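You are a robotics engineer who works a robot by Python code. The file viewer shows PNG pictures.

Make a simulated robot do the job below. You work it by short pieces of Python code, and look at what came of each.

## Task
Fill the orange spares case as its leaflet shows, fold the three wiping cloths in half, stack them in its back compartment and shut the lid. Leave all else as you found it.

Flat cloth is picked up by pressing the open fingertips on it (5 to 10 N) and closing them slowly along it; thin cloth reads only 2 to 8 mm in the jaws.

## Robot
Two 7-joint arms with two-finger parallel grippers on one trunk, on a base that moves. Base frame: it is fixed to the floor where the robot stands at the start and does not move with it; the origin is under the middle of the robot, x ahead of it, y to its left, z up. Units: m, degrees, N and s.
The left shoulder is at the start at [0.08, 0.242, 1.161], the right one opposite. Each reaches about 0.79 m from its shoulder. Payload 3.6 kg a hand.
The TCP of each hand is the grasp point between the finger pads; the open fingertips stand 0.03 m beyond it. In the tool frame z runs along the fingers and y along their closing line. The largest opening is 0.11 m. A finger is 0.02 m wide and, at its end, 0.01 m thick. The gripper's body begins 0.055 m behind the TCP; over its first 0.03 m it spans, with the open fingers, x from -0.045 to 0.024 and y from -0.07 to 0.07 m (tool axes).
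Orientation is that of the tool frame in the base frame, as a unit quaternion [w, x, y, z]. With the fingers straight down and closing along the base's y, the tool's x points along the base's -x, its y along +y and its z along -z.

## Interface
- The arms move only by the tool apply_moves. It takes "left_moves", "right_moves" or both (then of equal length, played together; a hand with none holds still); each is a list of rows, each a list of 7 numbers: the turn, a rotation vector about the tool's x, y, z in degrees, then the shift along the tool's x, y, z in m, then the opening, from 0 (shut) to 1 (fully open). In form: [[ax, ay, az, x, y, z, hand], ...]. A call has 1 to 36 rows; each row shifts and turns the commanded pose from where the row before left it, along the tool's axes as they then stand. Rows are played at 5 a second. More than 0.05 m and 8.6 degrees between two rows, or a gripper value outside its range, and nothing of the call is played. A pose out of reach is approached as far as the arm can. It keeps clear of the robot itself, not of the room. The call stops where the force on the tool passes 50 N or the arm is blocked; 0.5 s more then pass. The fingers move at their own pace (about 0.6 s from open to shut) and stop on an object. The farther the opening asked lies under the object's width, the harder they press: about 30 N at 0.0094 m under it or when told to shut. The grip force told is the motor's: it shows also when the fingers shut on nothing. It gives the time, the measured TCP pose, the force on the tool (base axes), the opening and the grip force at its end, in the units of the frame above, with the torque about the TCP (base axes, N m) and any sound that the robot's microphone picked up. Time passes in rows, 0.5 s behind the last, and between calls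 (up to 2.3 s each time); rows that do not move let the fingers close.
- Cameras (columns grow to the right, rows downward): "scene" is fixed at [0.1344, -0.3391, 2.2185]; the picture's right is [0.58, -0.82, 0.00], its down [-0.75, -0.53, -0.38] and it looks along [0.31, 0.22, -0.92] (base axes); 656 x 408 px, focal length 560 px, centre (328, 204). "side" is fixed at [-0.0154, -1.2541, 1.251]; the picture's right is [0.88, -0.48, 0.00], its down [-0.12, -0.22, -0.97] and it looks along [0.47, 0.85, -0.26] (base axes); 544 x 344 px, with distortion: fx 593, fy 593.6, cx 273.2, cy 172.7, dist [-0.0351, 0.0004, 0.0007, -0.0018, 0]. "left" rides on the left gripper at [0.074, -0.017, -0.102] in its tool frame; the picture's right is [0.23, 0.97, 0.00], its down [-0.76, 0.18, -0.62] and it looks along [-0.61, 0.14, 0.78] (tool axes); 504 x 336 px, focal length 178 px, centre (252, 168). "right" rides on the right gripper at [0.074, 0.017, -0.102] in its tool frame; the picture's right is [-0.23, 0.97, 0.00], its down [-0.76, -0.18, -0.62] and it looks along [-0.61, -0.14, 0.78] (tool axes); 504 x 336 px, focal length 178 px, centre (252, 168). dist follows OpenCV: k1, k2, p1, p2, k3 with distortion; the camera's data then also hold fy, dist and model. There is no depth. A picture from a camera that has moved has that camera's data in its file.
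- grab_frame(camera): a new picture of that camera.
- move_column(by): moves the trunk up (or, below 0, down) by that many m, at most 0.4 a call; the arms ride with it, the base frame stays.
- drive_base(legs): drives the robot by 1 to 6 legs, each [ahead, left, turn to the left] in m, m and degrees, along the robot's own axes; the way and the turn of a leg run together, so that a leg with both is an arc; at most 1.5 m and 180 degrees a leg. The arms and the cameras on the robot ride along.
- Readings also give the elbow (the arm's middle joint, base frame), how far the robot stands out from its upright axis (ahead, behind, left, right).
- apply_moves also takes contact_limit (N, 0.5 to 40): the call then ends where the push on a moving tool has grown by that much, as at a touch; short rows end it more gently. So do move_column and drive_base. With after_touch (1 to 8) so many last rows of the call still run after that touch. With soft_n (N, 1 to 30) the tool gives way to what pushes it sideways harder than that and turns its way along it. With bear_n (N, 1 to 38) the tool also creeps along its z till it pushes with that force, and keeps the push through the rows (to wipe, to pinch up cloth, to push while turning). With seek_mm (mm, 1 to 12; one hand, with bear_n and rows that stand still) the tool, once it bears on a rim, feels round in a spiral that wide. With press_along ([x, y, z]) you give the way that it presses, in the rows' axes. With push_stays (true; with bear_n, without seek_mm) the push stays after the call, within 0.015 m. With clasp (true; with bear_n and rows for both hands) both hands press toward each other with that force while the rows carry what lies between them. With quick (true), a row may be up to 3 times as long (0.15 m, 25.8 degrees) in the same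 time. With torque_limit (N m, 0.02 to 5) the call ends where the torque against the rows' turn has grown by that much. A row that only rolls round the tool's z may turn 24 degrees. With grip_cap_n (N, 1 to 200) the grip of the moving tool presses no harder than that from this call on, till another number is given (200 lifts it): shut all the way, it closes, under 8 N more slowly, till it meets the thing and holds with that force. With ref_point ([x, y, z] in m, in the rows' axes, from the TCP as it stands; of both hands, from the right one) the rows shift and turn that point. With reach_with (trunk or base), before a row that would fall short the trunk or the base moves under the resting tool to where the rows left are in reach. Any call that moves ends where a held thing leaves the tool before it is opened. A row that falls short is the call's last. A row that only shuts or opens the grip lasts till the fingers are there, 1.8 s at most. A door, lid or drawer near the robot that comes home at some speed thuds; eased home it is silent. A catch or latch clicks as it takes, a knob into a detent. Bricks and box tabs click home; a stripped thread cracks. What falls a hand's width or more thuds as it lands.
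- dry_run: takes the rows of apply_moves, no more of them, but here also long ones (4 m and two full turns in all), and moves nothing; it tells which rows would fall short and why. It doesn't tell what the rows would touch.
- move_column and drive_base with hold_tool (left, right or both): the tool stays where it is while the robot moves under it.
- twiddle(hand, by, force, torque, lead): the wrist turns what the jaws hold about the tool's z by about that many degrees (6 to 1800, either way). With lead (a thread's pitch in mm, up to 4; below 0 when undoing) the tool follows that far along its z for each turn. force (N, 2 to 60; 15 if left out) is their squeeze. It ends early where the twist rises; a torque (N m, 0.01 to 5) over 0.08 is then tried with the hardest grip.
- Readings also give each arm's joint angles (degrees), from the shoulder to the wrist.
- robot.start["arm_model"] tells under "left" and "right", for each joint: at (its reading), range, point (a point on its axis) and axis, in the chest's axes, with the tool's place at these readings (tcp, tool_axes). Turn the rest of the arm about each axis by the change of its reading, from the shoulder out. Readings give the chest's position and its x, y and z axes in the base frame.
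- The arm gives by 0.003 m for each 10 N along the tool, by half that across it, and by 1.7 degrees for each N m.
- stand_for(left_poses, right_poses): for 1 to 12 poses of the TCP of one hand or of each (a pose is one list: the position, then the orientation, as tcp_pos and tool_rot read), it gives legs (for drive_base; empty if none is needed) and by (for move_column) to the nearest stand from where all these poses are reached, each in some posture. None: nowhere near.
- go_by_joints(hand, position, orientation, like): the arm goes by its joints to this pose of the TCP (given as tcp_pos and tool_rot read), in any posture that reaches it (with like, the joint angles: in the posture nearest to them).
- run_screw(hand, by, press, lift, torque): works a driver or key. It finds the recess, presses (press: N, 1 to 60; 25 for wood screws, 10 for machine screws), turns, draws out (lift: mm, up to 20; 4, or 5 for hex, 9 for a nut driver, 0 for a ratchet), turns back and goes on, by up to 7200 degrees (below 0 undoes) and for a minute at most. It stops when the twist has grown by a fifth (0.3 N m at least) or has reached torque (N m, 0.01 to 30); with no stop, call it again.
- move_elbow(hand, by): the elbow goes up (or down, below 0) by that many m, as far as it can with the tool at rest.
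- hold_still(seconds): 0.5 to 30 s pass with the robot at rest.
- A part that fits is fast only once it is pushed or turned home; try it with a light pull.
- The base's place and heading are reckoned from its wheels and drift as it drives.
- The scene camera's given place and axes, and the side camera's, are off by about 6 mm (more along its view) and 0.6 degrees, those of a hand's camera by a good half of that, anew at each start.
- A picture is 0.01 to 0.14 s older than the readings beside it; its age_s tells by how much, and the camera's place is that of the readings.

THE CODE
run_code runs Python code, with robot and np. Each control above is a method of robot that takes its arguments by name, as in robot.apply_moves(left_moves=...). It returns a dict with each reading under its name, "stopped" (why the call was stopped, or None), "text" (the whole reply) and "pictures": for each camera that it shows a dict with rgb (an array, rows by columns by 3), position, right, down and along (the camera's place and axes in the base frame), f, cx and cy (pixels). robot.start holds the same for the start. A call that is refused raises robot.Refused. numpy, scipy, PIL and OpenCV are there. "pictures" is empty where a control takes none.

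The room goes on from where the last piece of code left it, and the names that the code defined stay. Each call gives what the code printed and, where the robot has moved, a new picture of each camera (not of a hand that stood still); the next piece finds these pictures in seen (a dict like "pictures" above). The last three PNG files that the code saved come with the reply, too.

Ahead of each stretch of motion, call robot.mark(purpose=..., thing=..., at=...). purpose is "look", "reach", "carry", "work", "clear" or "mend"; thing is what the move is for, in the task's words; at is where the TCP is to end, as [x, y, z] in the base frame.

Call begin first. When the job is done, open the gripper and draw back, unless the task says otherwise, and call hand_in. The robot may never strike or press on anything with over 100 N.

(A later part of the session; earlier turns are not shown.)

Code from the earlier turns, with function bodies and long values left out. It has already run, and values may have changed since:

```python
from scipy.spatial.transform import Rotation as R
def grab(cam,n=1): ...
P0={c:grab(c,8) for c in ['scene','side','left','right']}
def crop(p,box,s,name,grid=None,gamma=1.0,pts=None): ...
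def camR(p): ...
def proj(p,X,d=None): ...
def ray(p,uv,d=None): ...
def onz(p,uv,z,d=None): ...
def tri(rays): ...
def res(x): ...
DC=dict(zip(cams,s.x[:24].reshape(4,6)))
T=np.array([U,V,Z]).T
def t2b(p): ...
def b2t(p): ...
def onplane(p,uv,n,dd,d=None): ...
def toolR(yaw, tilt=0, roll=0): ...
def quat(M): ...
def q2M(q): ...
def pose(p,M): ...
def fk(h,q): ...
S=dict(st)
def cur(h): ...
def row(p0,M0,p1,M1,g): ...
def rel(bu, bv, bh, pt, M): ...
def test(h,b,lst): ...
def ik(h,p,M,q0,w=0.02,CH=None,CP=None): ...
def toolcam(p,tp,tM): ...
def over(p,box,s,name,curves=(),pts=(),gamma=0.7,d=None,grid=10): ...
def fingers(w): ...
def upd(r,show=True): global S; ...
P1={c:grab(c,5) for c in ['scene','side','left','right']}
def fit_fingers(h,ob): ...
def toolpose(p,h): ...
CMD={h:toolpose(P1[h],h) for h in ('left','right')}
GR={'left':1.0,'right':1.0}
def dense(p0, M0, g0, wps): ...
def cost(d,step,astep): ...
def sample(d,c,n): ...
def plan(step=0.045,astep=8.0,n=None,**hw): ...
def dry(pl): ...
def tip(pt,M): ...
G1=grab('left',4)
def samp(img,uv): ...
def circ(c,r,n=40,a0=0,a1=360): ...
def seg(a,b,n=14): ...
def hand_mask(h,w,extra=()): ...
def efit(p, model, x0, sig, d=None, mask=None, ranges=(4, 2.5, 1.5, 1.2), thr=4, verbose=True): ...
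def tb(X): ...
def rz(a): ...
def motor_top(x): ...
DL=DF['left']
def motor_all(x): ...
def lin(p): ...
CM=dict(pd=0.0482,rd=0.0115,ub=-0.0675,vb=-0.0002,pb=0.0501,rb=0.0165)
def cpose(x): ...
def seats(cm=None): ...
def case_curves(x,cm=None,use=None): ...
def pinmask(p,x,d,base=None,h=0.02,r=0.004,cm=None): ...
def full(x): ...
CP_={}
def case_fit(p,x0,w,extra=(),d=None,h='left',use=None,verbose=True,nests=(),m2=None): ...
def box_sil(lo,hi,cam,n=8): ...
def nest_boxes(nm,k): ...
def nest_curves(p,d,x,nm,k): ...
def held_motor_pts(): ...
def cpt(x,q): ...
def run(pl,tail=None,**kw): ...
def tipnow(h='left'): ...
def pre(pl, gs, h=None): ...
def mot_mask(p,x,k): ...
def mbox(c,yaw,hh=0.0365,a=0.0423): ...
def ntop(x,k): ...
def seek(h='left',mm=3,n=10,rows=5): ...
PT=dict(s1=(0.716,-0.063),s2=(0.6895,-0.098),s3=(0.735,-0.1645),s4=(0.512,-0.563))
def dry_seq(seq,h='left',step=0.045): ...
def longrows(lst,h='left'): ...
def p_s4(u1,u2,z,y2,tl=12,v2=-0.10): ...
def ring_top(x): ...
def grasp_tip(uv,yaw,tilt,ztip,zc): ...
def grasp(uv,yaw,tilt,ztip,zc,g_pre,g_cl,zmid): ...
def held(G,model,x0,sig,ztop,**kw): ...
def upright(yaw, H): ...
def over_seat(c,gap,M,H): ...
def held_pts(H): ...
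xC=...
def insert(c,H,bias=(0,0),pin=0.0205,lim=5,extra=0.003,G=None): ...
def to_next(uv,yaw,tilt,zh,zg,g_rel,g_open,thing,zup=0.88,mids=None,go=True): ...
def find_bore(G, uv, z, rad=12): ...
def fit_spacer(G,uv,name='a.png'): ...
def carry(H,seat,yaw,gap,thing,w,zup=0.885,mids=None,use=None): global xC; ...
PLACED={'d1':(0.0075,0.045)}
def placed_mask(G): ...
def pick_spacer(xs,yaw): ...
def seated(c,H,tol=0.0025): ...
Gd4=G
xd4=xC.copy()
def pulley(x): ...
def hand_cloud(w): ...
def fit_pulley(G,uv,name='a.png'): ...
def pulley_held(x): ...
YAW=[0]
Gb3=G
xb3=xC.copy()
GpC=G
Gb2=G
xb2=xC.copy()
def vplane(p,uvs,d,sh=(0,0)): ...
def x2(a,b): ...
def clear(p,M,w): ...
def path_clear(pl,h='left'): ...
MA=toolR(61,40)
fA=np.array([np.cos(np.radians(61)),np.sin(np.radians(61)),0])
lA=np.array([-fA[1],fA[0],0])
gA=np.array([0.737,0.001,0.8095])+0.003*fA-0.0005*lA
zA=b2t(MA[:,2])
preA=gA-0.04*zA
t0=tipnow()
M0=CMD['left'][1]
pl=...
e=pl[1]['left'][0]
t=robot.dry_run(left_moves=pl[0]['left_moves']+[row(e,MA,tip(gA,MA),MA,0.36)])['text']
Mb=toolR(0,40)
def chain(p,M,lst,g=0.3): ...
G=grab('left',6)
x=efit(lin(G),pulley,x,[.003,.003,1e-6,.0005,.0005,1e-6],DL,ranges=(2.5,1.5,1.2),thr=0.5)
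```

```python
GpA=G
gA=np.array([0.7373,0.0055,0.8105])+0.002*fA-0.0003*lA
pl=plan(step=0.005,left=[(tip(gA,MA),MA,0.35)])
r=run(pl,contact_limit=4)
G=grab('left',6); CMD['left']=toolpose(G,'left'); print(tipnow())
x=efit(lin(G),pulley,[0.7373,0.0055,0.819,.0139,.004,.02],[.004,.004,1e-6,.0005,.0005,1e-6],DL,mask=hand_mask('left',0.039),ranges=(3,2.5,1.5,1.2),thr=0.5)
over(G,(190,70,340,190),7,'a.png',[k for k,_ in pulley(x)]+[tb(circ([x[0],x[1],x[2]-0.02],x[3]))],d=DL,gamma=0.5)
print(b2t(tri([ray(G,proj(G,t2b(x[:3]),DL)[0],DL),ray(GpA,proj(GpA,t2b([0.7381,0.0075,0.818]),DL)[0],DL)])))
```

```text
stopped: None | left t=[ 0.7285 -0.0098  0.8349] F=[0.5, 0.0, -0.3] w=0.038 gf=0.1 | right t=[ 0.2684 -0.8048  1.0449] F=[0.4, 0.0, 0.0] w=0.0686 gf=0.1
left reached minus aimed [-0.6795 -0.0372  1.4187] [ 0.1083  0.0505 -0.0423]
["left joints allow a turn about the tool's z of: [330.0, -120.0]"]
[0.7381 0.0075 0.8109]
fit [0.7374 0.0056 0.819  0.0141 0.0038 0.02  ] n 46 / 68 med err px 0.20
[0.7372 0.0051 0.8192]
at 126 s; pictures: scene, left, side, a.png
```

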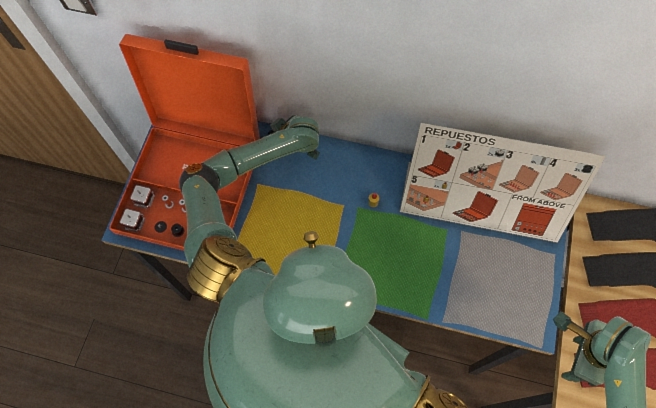

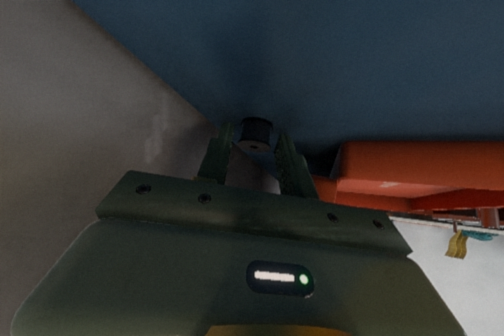

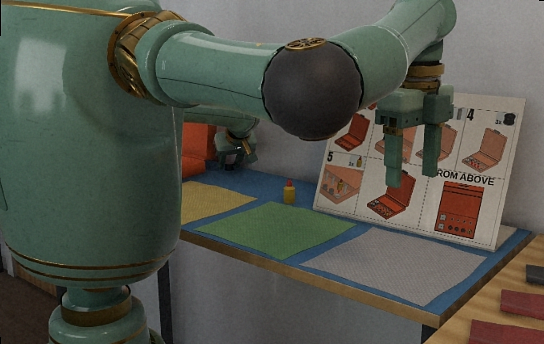

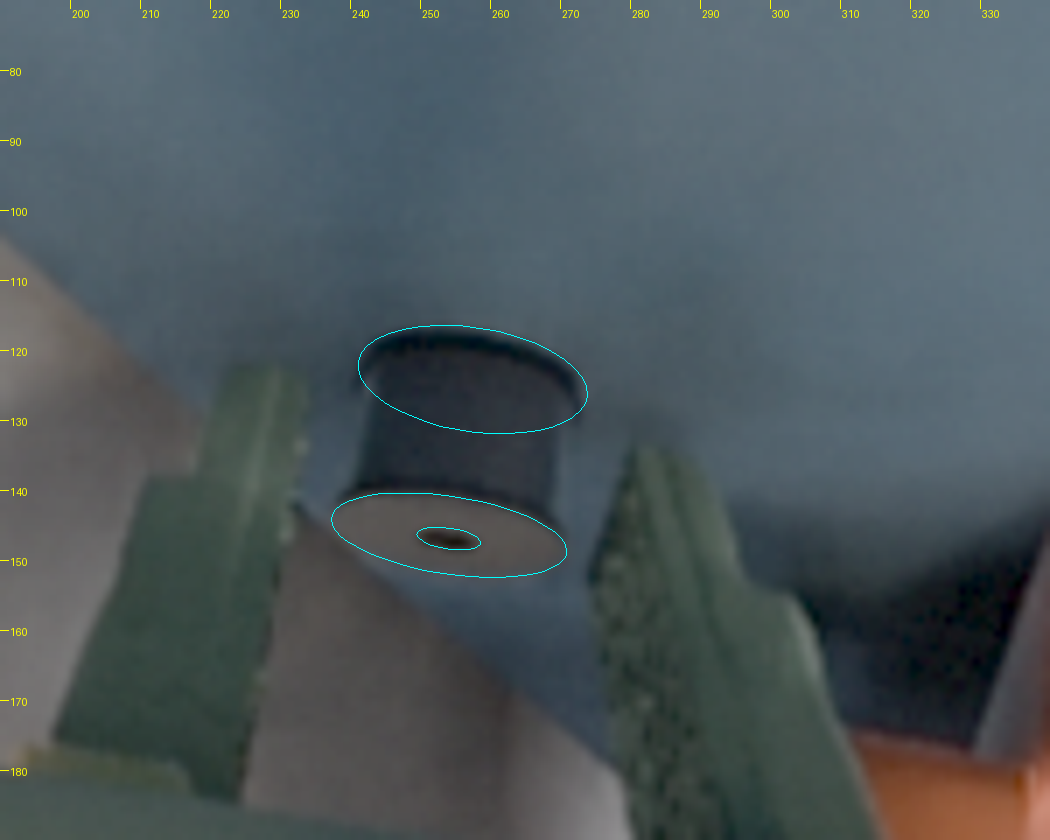

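```python
p,M=CMD['left']
r=run(plan(n=1,left=[(p+t2b(-0.0005*lA+[0,0,-0.0012]),M,0.3)]),tail=[0.1,0.1])
G=grab('left',8); CMD['left']=toolpose(G,'left')
def pulley_h2(x):
    u,v,z,ro,ri,hh=x; a=YAW[0]
    return [(tb(circ([u,v,z],ro,16,a-50,a+50)),-1),(tb(circ([u,v,z],ro,16,a+130,a+230)),0),(tb(circ([u,v,z],ri,20)),-1)]
YAW[0]=61
H=held(G,pulley_h2,[0.7372,0.0051,0,.0139,.004,.02],[.003,.003,1e-6,.0003,.001,1e-6],0.8192,ranges=(2.5,2,1.5,1.2),thr=0.3); H['len']=0.020; H['r']=0.0137
print(H); x=H['x']
over(G,(205,90,315,180),10,'a.png',[k for k,_ in pulley(x)]+[tb(circ([x[0],x[1],x[2]-0.02],x[3]))],d=DL,gamma=0.5)
GhA=G
```

```text
stopped: None | left t=[ 0.7288 -0.0099  0.8344] F=[0.6, 0.4, 2.8] w=0.0263 gf=30.1 | right t=[ 0.2682 -0.8048  1.0449] F=[0.5, 0.0, -0.1] w=0.0686 gf=0.0
left reached minus aimed [-0.4603 -0.298   1.6813] [0.2593 0.0375 0.0401]
["left joints allow a turn about the tool's z of: [330.0, -120.0]"]
fit [0.7371 0.0054 0.8192 0.0136 0.0039 0.02  ] n 51 / 52 med err px 0.12
{'top': array([-0.0037,  0.0002,  0.0216]), 'up': array([-0.6435, -0.0002, -0.7655]), 'x': array([0.7371, 0.0054, 0.8192, 0.0136, 0.0039, 0.02  ]), 'len': 0.02, 'r': 0.0137}
at 127 s; pictures: scene, left, side, a.png
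```

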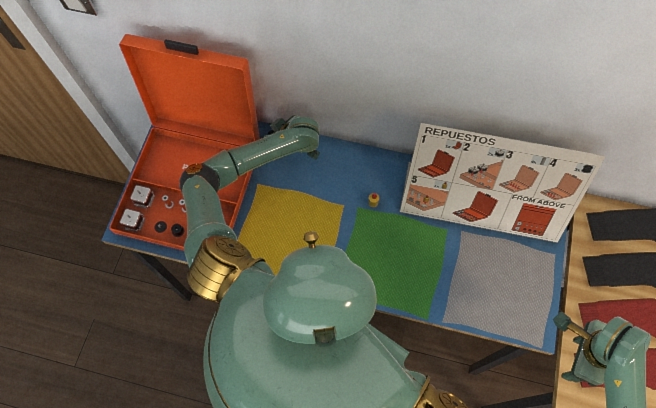

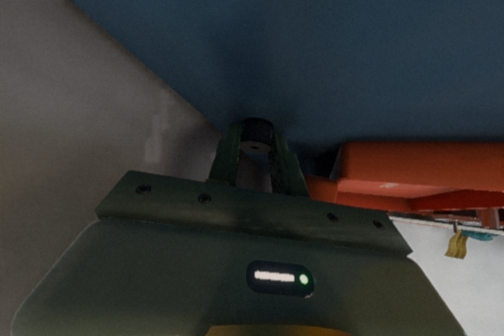

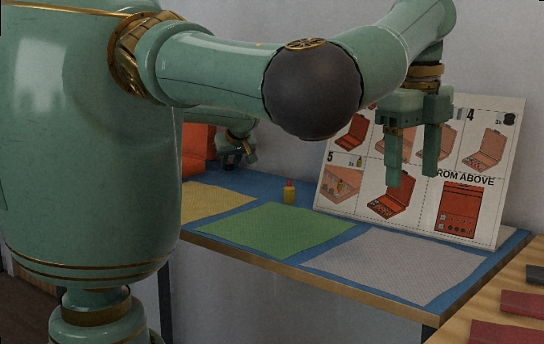

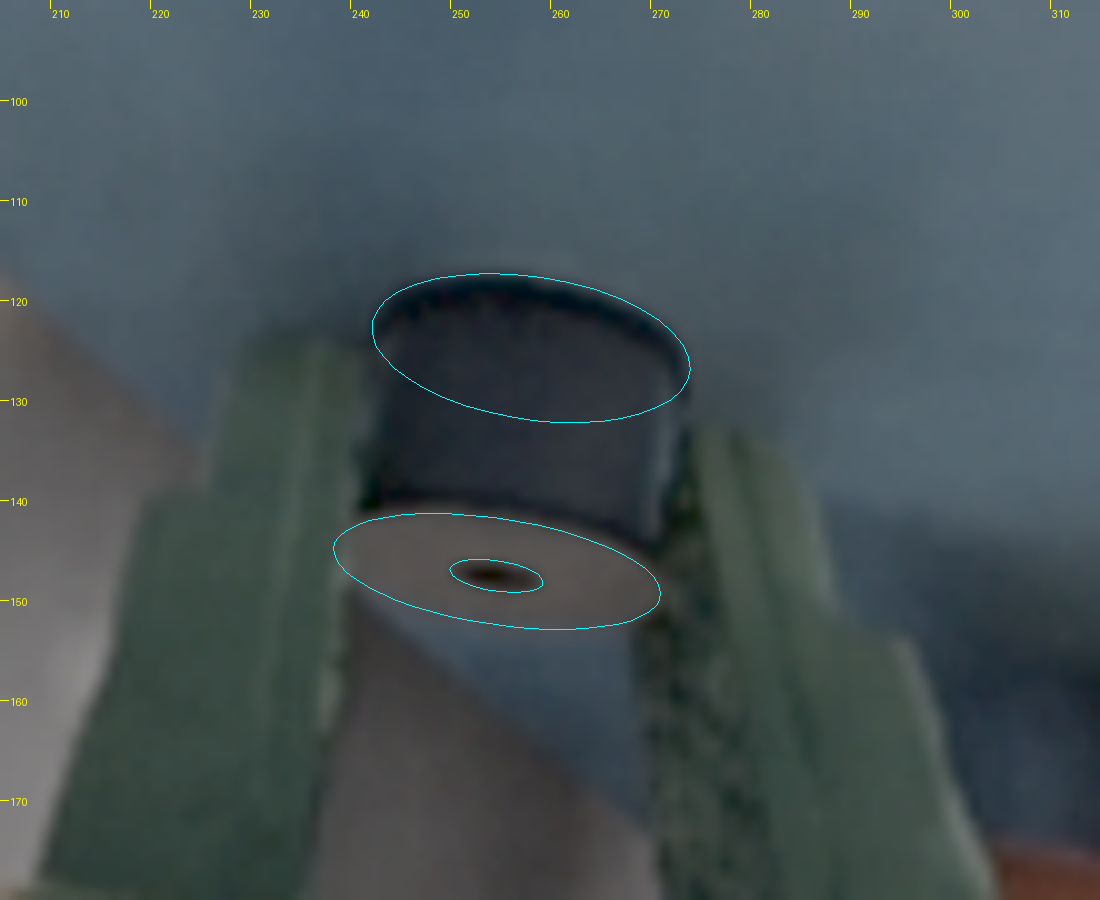

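```python
Mp=upright(0,H); hov=over_seat(cpt(xC,seats()['b1']),0.024,Mp,H); t0=tipnow(); M0=CMD['left'][1]
hv=hov+[0,0,0.045]
pl=plan(left=[(tip(t0-0.085*zA,M0),M0,None,0.03),(tip([.59,-.03,.89],toolR(5,35)),toolR(5,35),None,0.06),(tip([.48,.14,.89],toolR(-12,38)),toolR(-12,38),None,0.08),(hv,Mp,None,0.025),(hov,Mp,None)])
print(path_clear(pl)); e=pl[1]['left'][0]
t=robot.dry_run(left_moves=pl[0]['left_moves']+[row(e,Mp,e-[0,0,0.026],Mp,0)])['text']; print(len(pl[0]['left_moves']),t[:200])
if 'every row' in t:
    robot.mark(purpose='carry',thing='third pulley onto its pin',at=list(hov-[0,0,0.024]))
    r=run(pl); print(S['left_joint angles'],b2t(S['left_elbow']))
    G=grab('left',8); CMD['left']=toolpose(G,'left'); tp,tM=CMD['left']; top=b2t(tp+tM@H['top']); bot=b2t(tp+tM@(H['top']-H['up']*H['len']))
    sp=[tb(circ(cpt(xC,seats()['d%d'%k])+[0,0,.045],.0075)) for k in (1,2,3,4)]
    over(G,(100,50,380,200),5.5,'a.png',[tb(circ(top,H['r'])),tb(circ(bot,H['r']))]+[k for k,_ in case_curves(xC)]+sp,d=DL,grid=20)
    crop(G,(100,50,380,200),5.5,'b.png',grid=20,gamma=0.7)
```

```text
[21. 20. 21.]
19 every row is in reach
stopped: None | left t=[0.3822 0.214  0.86  ] F=[0.3, 0.3, 0.1] w=0.0263 gf=29.9 | right t=[ 0.2681 -0.8047  1.0451] F=[0.5, -0.2, -0.2] w=0.0686 gf=0.0
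left reached minus aimed [-0.4532 -1.1655 -0.2528] [-0.1013 -0.0823  0.2429]
["left joints allow a turn about the tool's z of: [160.0, -180.0]"]
[-36.6, 0.1, 76.9, 120.5, 94.1, -84.4, -14.9] [0.0484 0.0221 0.9622]
at 132 s; pictures: scene, left, side, a.png, b.png
```

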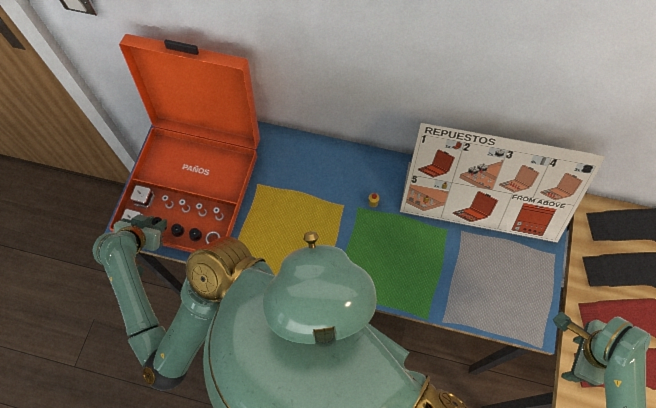

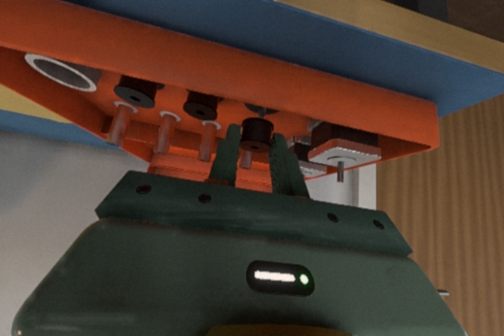

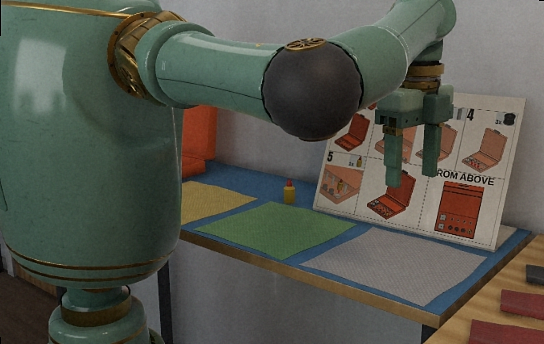

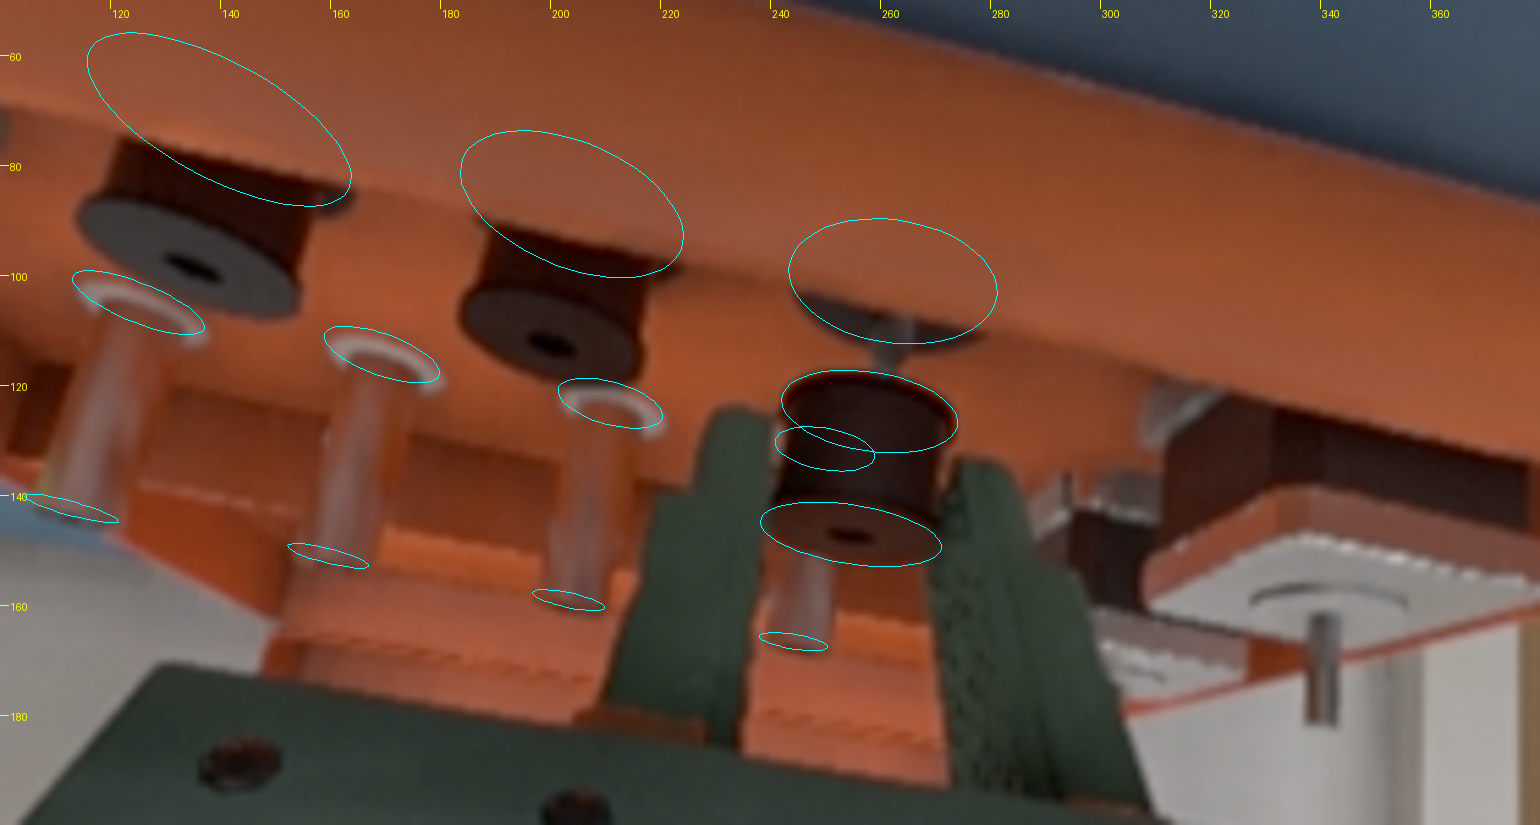

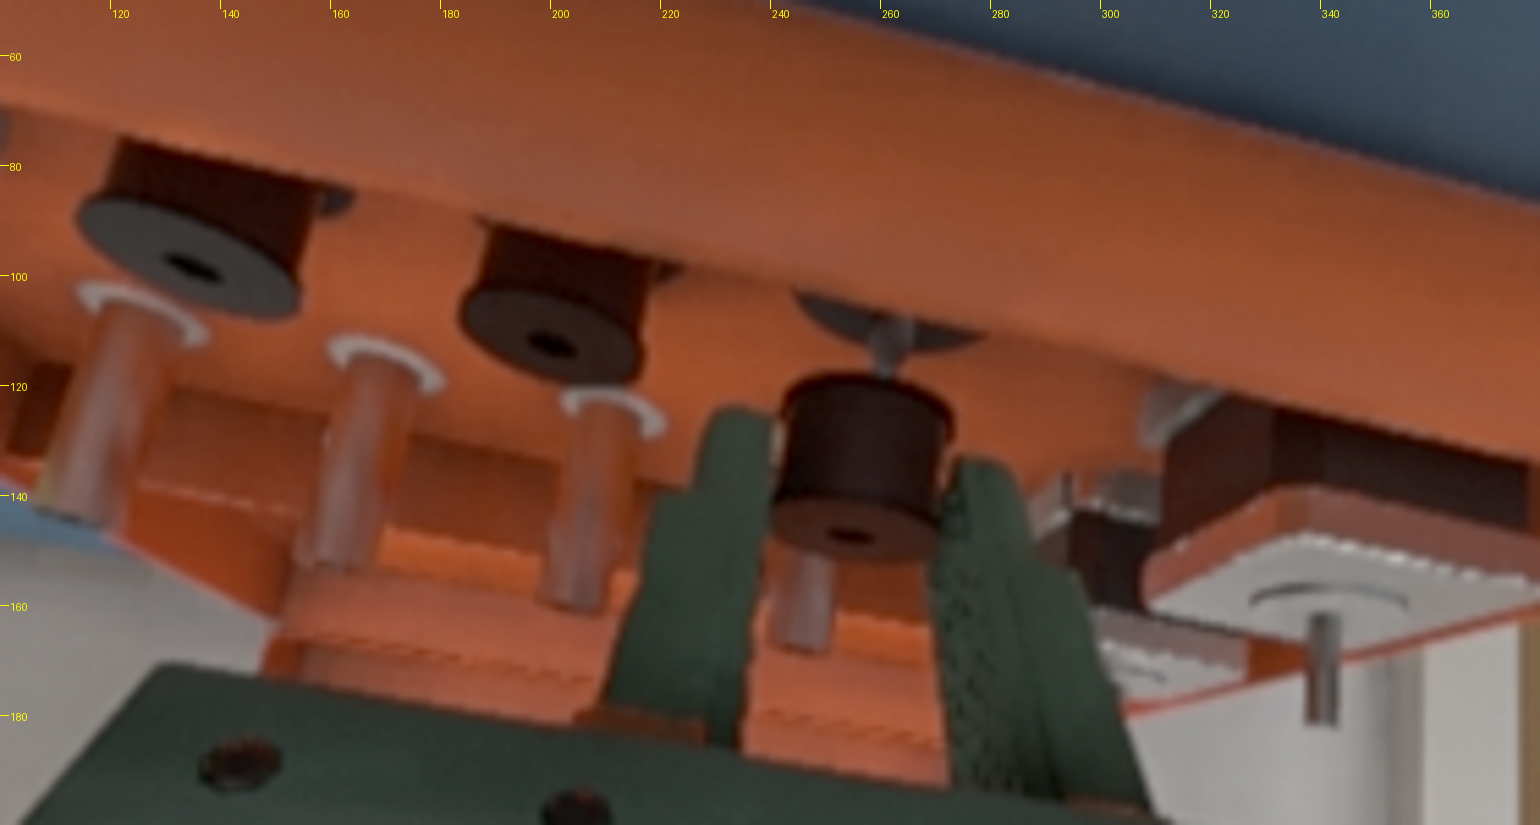

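```python
def m_tilt(x):
    o,Rc=cpose(x); s=seats(); cs=[]
    for n in ('d2','d3','d4'): cs.append((tb(circ(s[n],CM['rd'],30,60,300)@Rc.T+o),1))
    cs.append((tb(circ(s['b1'],CM['rb'],16,-45,45)@Rc.T+o),0))
    for n in ('b2','b3'):
        cs+=[(tb(circ(s[n]+[0,0,x[6]],0.0137,40)@Rc.T+o),0),(tb(circ(s[n]+[0,0,x[6]],0.0039,16)@Rc.T+o),-1)]
    return cs
x0=np.r_[xC[:3]+[0.001,0.0005,0.0015],xC[3],0,-0.3,0.02]
xt=efit(G,m_tilt,x0,[.004,.004,.004,.4,.4,.4,.001],DL,ranges=(2.5,2,1.5,1.0,1.0))
c=cpt(xt[:6],seats()['b1']); print(c,bot,top)
over(G,(100,50,380,200),5.5,'a.png',[k for k,_ in m_tilt(xt)],pts=[t2b(c+[0,0,.0114])],d=DL,grid=20)
xh=efit(G,pulley_h2,list(top)+[.0137,.0039,.02],[.003,.003,.003,1e-6,.001,1e-6],DL,ranges=(1.5,1.2),thr=2) if False else None
```

```text
fit [ 0.4674  0.2166  0.804   0.1755 -0.0958 -0.3631  0.0203] n 201 / 218 med err px 0.13
[0.4002 0.2164 0.8035] [0.399  0.2148 0.8245] [0.399  0.2148 0.8445]
at 132 s; pictures: a.png
```

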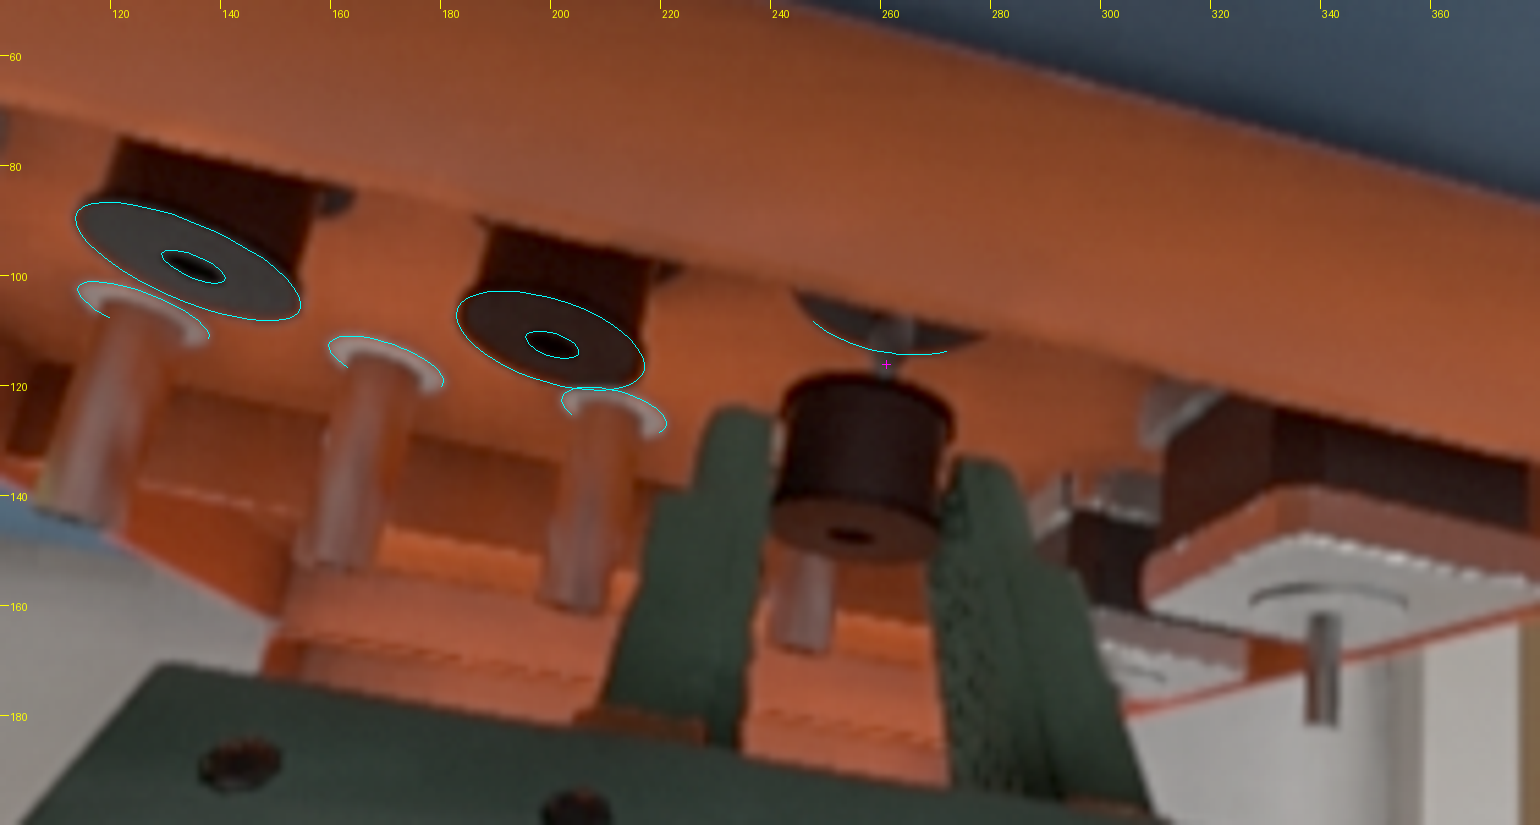

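```python
G=insert(c,H,bias=(0.0,0.0),pin=0.0125,lim=4.5)
print(seated(c,H))
```

```text
stopped: stopped in row 8 (left hand): the force on the tool changed by as much as was asked; the commanded pose now lies on the row's line, as far along as the tool got | left t=[0.3827 0.2156 0.8396] F=[-0.4, 0.5, 1.7] w=0.0263 gf=29.9 | right t=[ 0.268  -0.8048  1.0449] F=[0.3, 0.1, -0.3] w=0.0686 gf=0.2
["left joints allow a turn about the tool's z of: [150.0, -190.0]", "stopped in row 8 (left hand): the force on the tool changed by as much as was asked; the commanded pose now lies on the row's line, as far along as the tool got"]
bottom minus seat (mm) [-0.4622 -0.3467  0.8613] torque [0.0234 0.0875 0.    ]
True
at 134 s; pictures: scene, left, side, a.png
```

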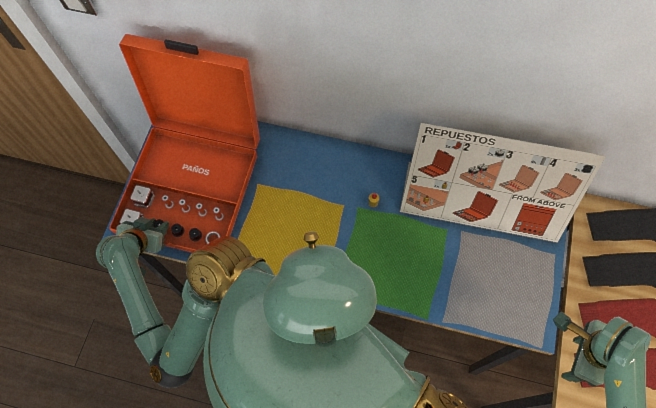

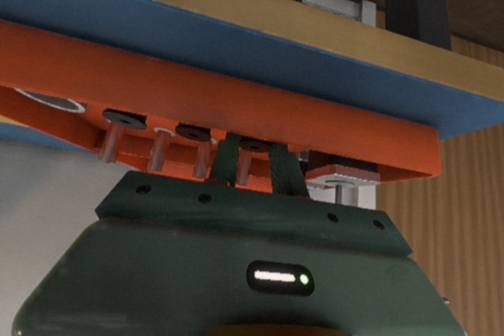

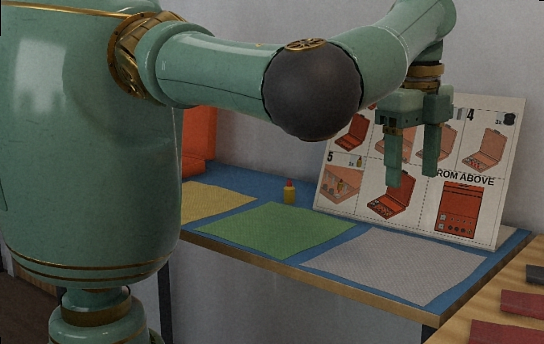

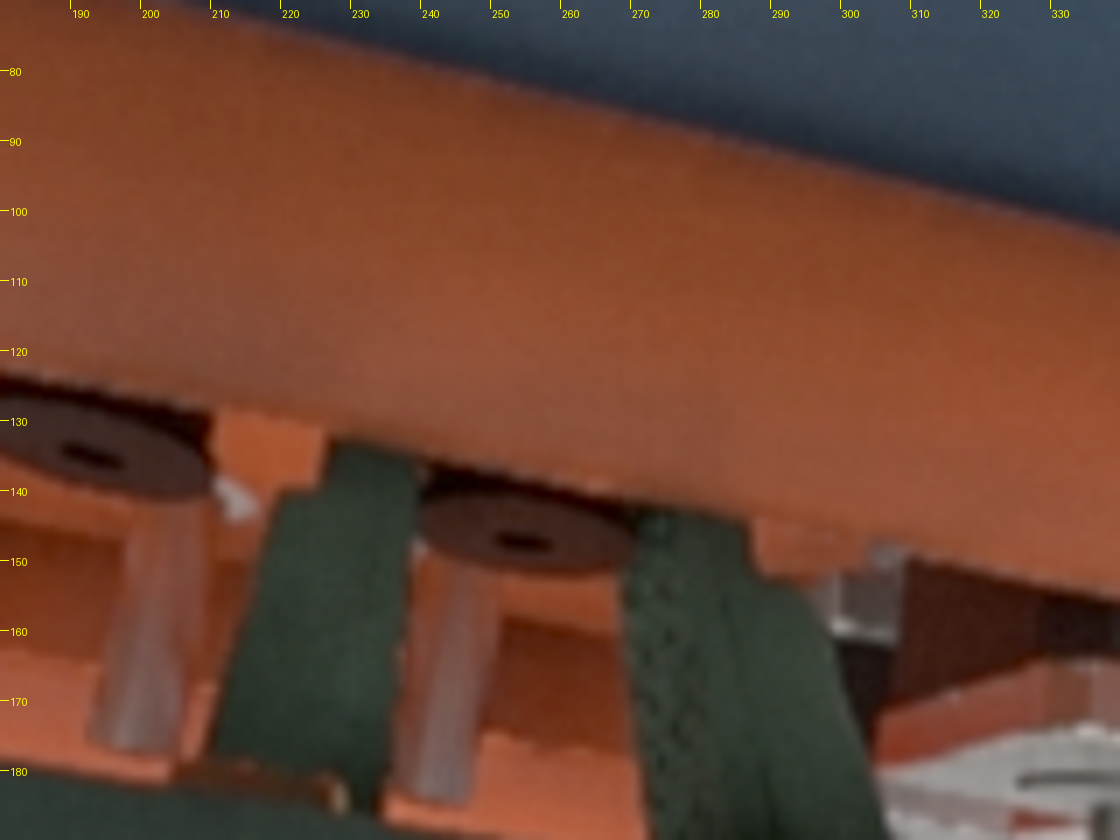

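```python
PLACED['b1']=(0.014,0.02)
def ringm(xc):
    def m(y):
        u,v,hh,ro,ri=y; c=cpt(xc,[u,v,hh]); return [(tb(circ(c,ro,60)),1),(tb(circ(c,ri,60)),-1)]
    return m
for hh in (0.012,0.014):
  for GG,xc in ((Gb3,xb3),(Gb2,xb2),(Gd4,xd4),(P0['left'],None)):
    if xc is None: y=efit(lin(GG),ringm(CP_['P0l'][:6]),[-0.0672,-0.1515,hh,.0185,.0147],[.002,.002,1e-6,.001,.001],DC['left'],ranges=(2.5,1.5,1.2))
    else: y=efit(lin(GG),ringm(xc),[-0.0672,-0.1515,hh,.0185,.0147],[.002,.002,1e-6,.001,.001],DL,ranges=(2.5,1.5,1.2))
crop(GpC,(120,30,220,115),10,'a.png',grid=10,gamma=0.8)
crop(G1,(40,65,130,140),10,'b.png',grid=10,gamma=0.8)
crop(P1['side'],(275,172,305,210),25,'c.png',grid=5,gamma=0.8)
```

```text
fit [-0.0662 -0.1519  0.012   0.0188  0.0152] n 120 / 120 med err px 0.08
fit [-0.0662 -0.1525  0.012   0.0188  0.0153] n 120 / 120 med err px 0.07
fit [-0.0667 -0.1513  0.012   0.0188  0.0152] n 92 / 120 med err px 0.08
fit [-0.0672 -0.1533  0.012   0.0188  0.0152] n 120 / 120 med err px 0.06
fit [-0.0672 -0.1514  0.014   0.0185  0.015 ] n 120 / 120 med err px 0.08
fit [-0.0671 -0.1514  0.014   0.0186  0.0151] n 120 / 120 med err px 0.07
fit [-0.0671 -0.1515  0.014   0.0185  0.015 ] n 92 / 120 med err px 0.08
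fit [-0.0671 -0.1515  0.014   0.0186  0.015 ] n 120 / 120 med err px 0.06
at 134 s; pictures: a.png, b.png, c.png
```

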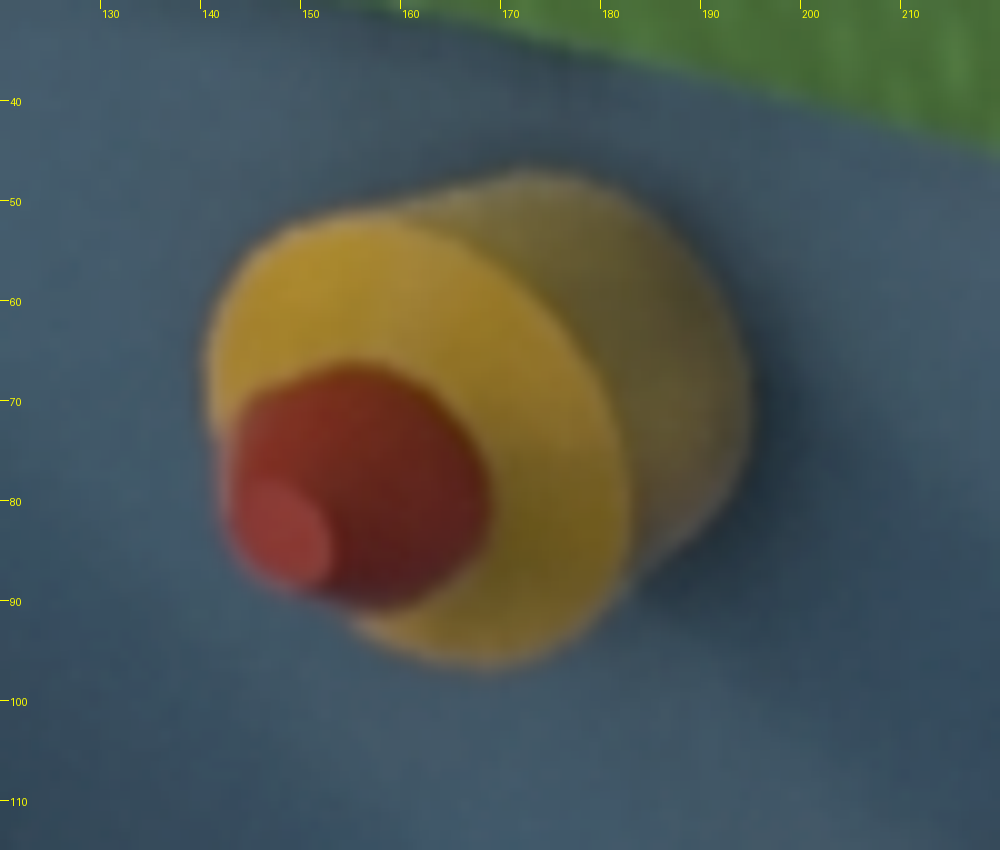

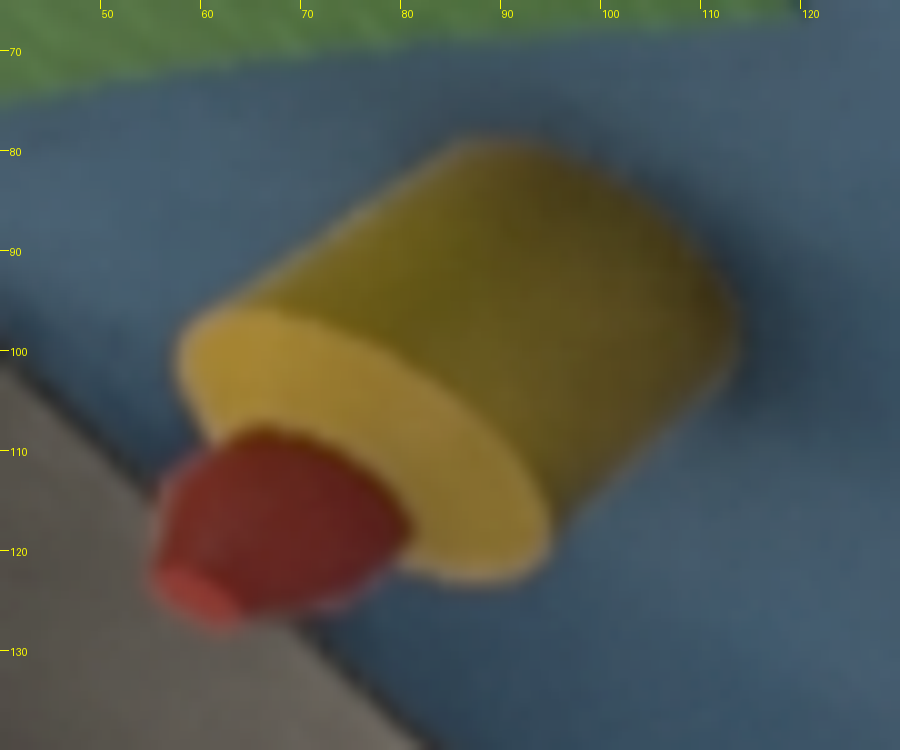

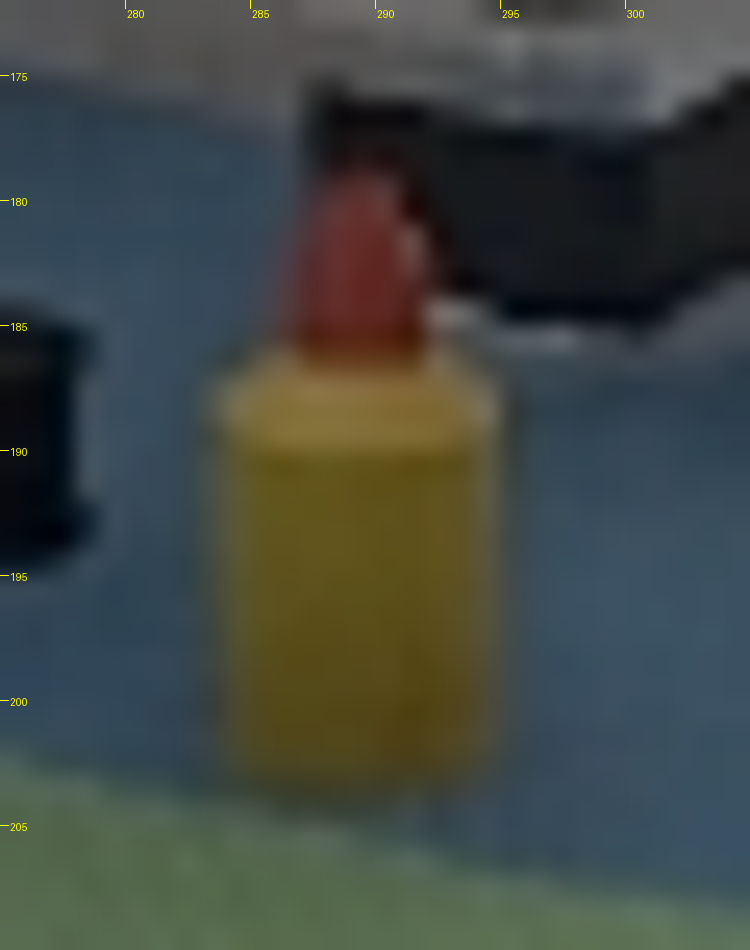

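```python
RING=np.array([-0.0671,-0.1515,0])
def bottle_model(p):
    cc=b2t(ray(p,(0,0),DL)[0])
    def m(x):
        u,v,z0,r_,h1,h2,rt=x; a=np.degrees(np.arctan2(cc[1]-BT[1],cc[0]-BT[0]))
        return [(tb(circ([u,v,z0+h1],r_,40,a-125,a+125)),0),(tb(circ([u,v,z0],r_,20,a-70,a+70)),0),(tb(circ([u,v,z0+h2],rt,14)),0)]
    return m
BT=b2t(onz(GpC,(148,83.2),0.856,DL)); print(BT)
xb=efit(GpC,bottle_model(GpC),[BT[0],BT[1],0.798,0.014,0.035,0.058,0.003],[.003,.003,1e-6,.002,.004,.004,.001],DL,ranges=(3,2,1.5,1.2))
over(GpC,(120,30,220,115),8,'b.png',[k for k,_ in bottle_model(GpC)(xb)],d=DL,gamma=0.8)
PT['bt']=tuple(xb[:2])
def leaf_clear(p,M,w):
    X=((hand_cloud(w))@M.T+p)@T
    u0=0.601+0.395*(X[:,2]-0.798); du=np.maximum(u0-X[:,0],0); dv=np.maximum(X[:,1]+0.400,0)
    return np.hypot(du,dv).min()
for yw in (0,-20,-45):
    M=toolR(yw,0); print(yw,leaf_clear(tip([xb[0],xb[1],0.82],M),M,0.045))
t0=tipnow(); M0=CMD['left'][1]; Mb=toolR(-20,0); g=grasp_tip(PT['bt'],-20,0,0.8195,0.83); GR['left']=0.32
for tl in (25,32,15):
    pl=pre(plan(left=[(tip([t0[0]-0.012,t0[1],0.88],M0),M0,0.32,0.025),(tip([0.55,0.07,0.895],toolR(-5,tl)),toolR(-5,tl),None,0.1),(tip([0.60,-0.15,0.895],toolR(-12,tl*.6)),toolR(-12,tl*.6),None,0.1),(tip([g[0],g[1],0.89],Mb),Mb,0.42,0.025),(tip([g[0],g[1],0.862],Mb),Mb,0.42)]),[0.32])
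    e=pl[1]['left'][0]; t=robot.dry_run(left_moves=pl[0]['left_moves']+[row(e,Mb,e-[0,0,0.045],Mb,0.4)])['text']; print(tl,len(pl[0]['left_moves']),t[:200],path_clear(pl))
    if 'every row' in t: break
```

```text
[ 0.6092 -0.3222  0.856 ]
fit [ 0.6101 -0.3232  0.798   0.0142  0.0339  0.0559  0.003 ] n 73 / 74 med err px 0.08
0 0.022752735711281002
-20 0.014144048083200975
-45 0.033610066741900486
25 18 every row is in reach [ 94. 119.  10.]
at 134 s; pictures: scene, side, b.png
```

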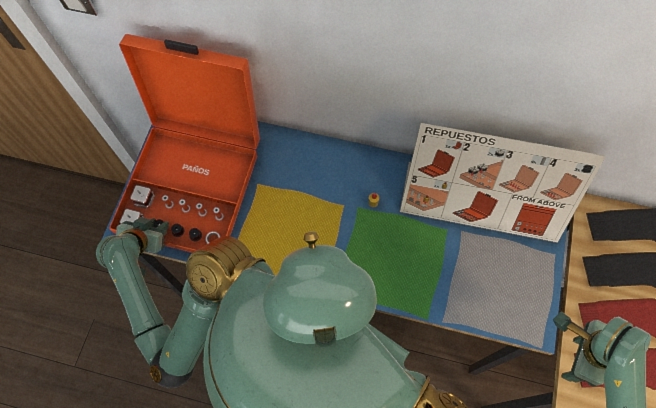

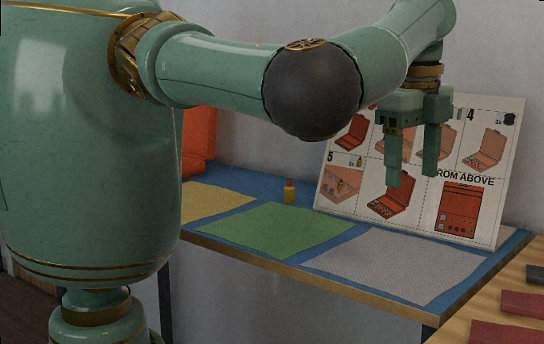

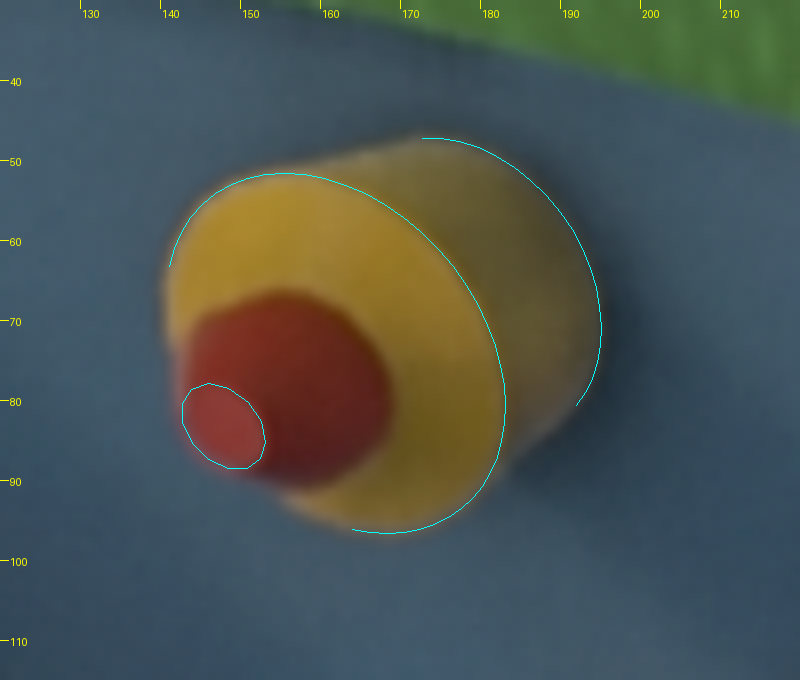

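```python
Mb=toolR(0,0); g=grasp_tip(PT['bt'],0,0,0.8195,0.83)
for tl in (25,32,15):
    pl=pre(plan(left=[(tip([t0[0]-0.012,t0[1],0.88],M0),M0,0.32,0.025),(tip([0.55,0.07,0.895],toolR(0,tl)),toolR(0,tl),None,0.1),(tip([0.60,-0.15,0.895],toolR(0,tl*.6)),toolR(0,tl*.6),None,0.1),(tip([g[0],g[1],0.89],Mb),Mb,0.42,0.025),(tip([g[0],g[1],0.862],Mb),Mb,0.42)]),[0.32])
    e=pl[1]['left'][0]; t=robot.dry_run(left_moves=pl[0]['left_moves']+[row(e,Mb,e-[0,0,0.045],Mb,0.4)])['text']; print(tl,len(pl[0]['left_moves']),t[:200],path_clear(pl))
    if 'every row' in t: break
if 'every row' in t:
    robot.mark(purpose='reach',thing='oil bottle',at=list(tip(g,Mb)))
    r=run(pl); print(S['left_joint angles'],b2t(S['left_elbow']))
    G=grab('left',5); CMD['left']=toolpose(G,'left')
    xb2_=efit(G,bottle_model(G),xb,[.003,.003,1e-6,.001,.001,.001,.0005],DL,ranges=(3,2,1.5,1.2))
    over(G,(200,70,320,170),8,'a.png',[k for k,_ in bottle_model(G)(xb2_)],d=DL,gamma=0.8)
```

```text
25 18 every row is in reach [ 99. 131.  10.]
stopped: None | left t=[ 0.6104 -0.3254  0.8922] F=[0.4, 0.4, 0.0] w=0.0443 gf=0.0 | right t=[ 0.2684 -0.8048  1.045 ] F=[0.4, 0.0, -0.3] w=0.0686 gf=0.0
left reached minus aimed [ 0.3057 -1.4097  0.2   ] [ 0.3378  0.0635 -0.0959]
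["left joints allow a turn about the tool's z of: [300.0, -50.0]"]
[58.4, 24.3, -51.3, 93.1, 105.6, -138.1, 123.8] [ 0.4981 -0.0687  1.0119]
fit [ 0.6096 -0.323   0.798   0.0143  0.034   0.0556  0.0031] n 67 / 74 med err px 0.09
at 139 s; pictures: scene, left, side, a.png
```

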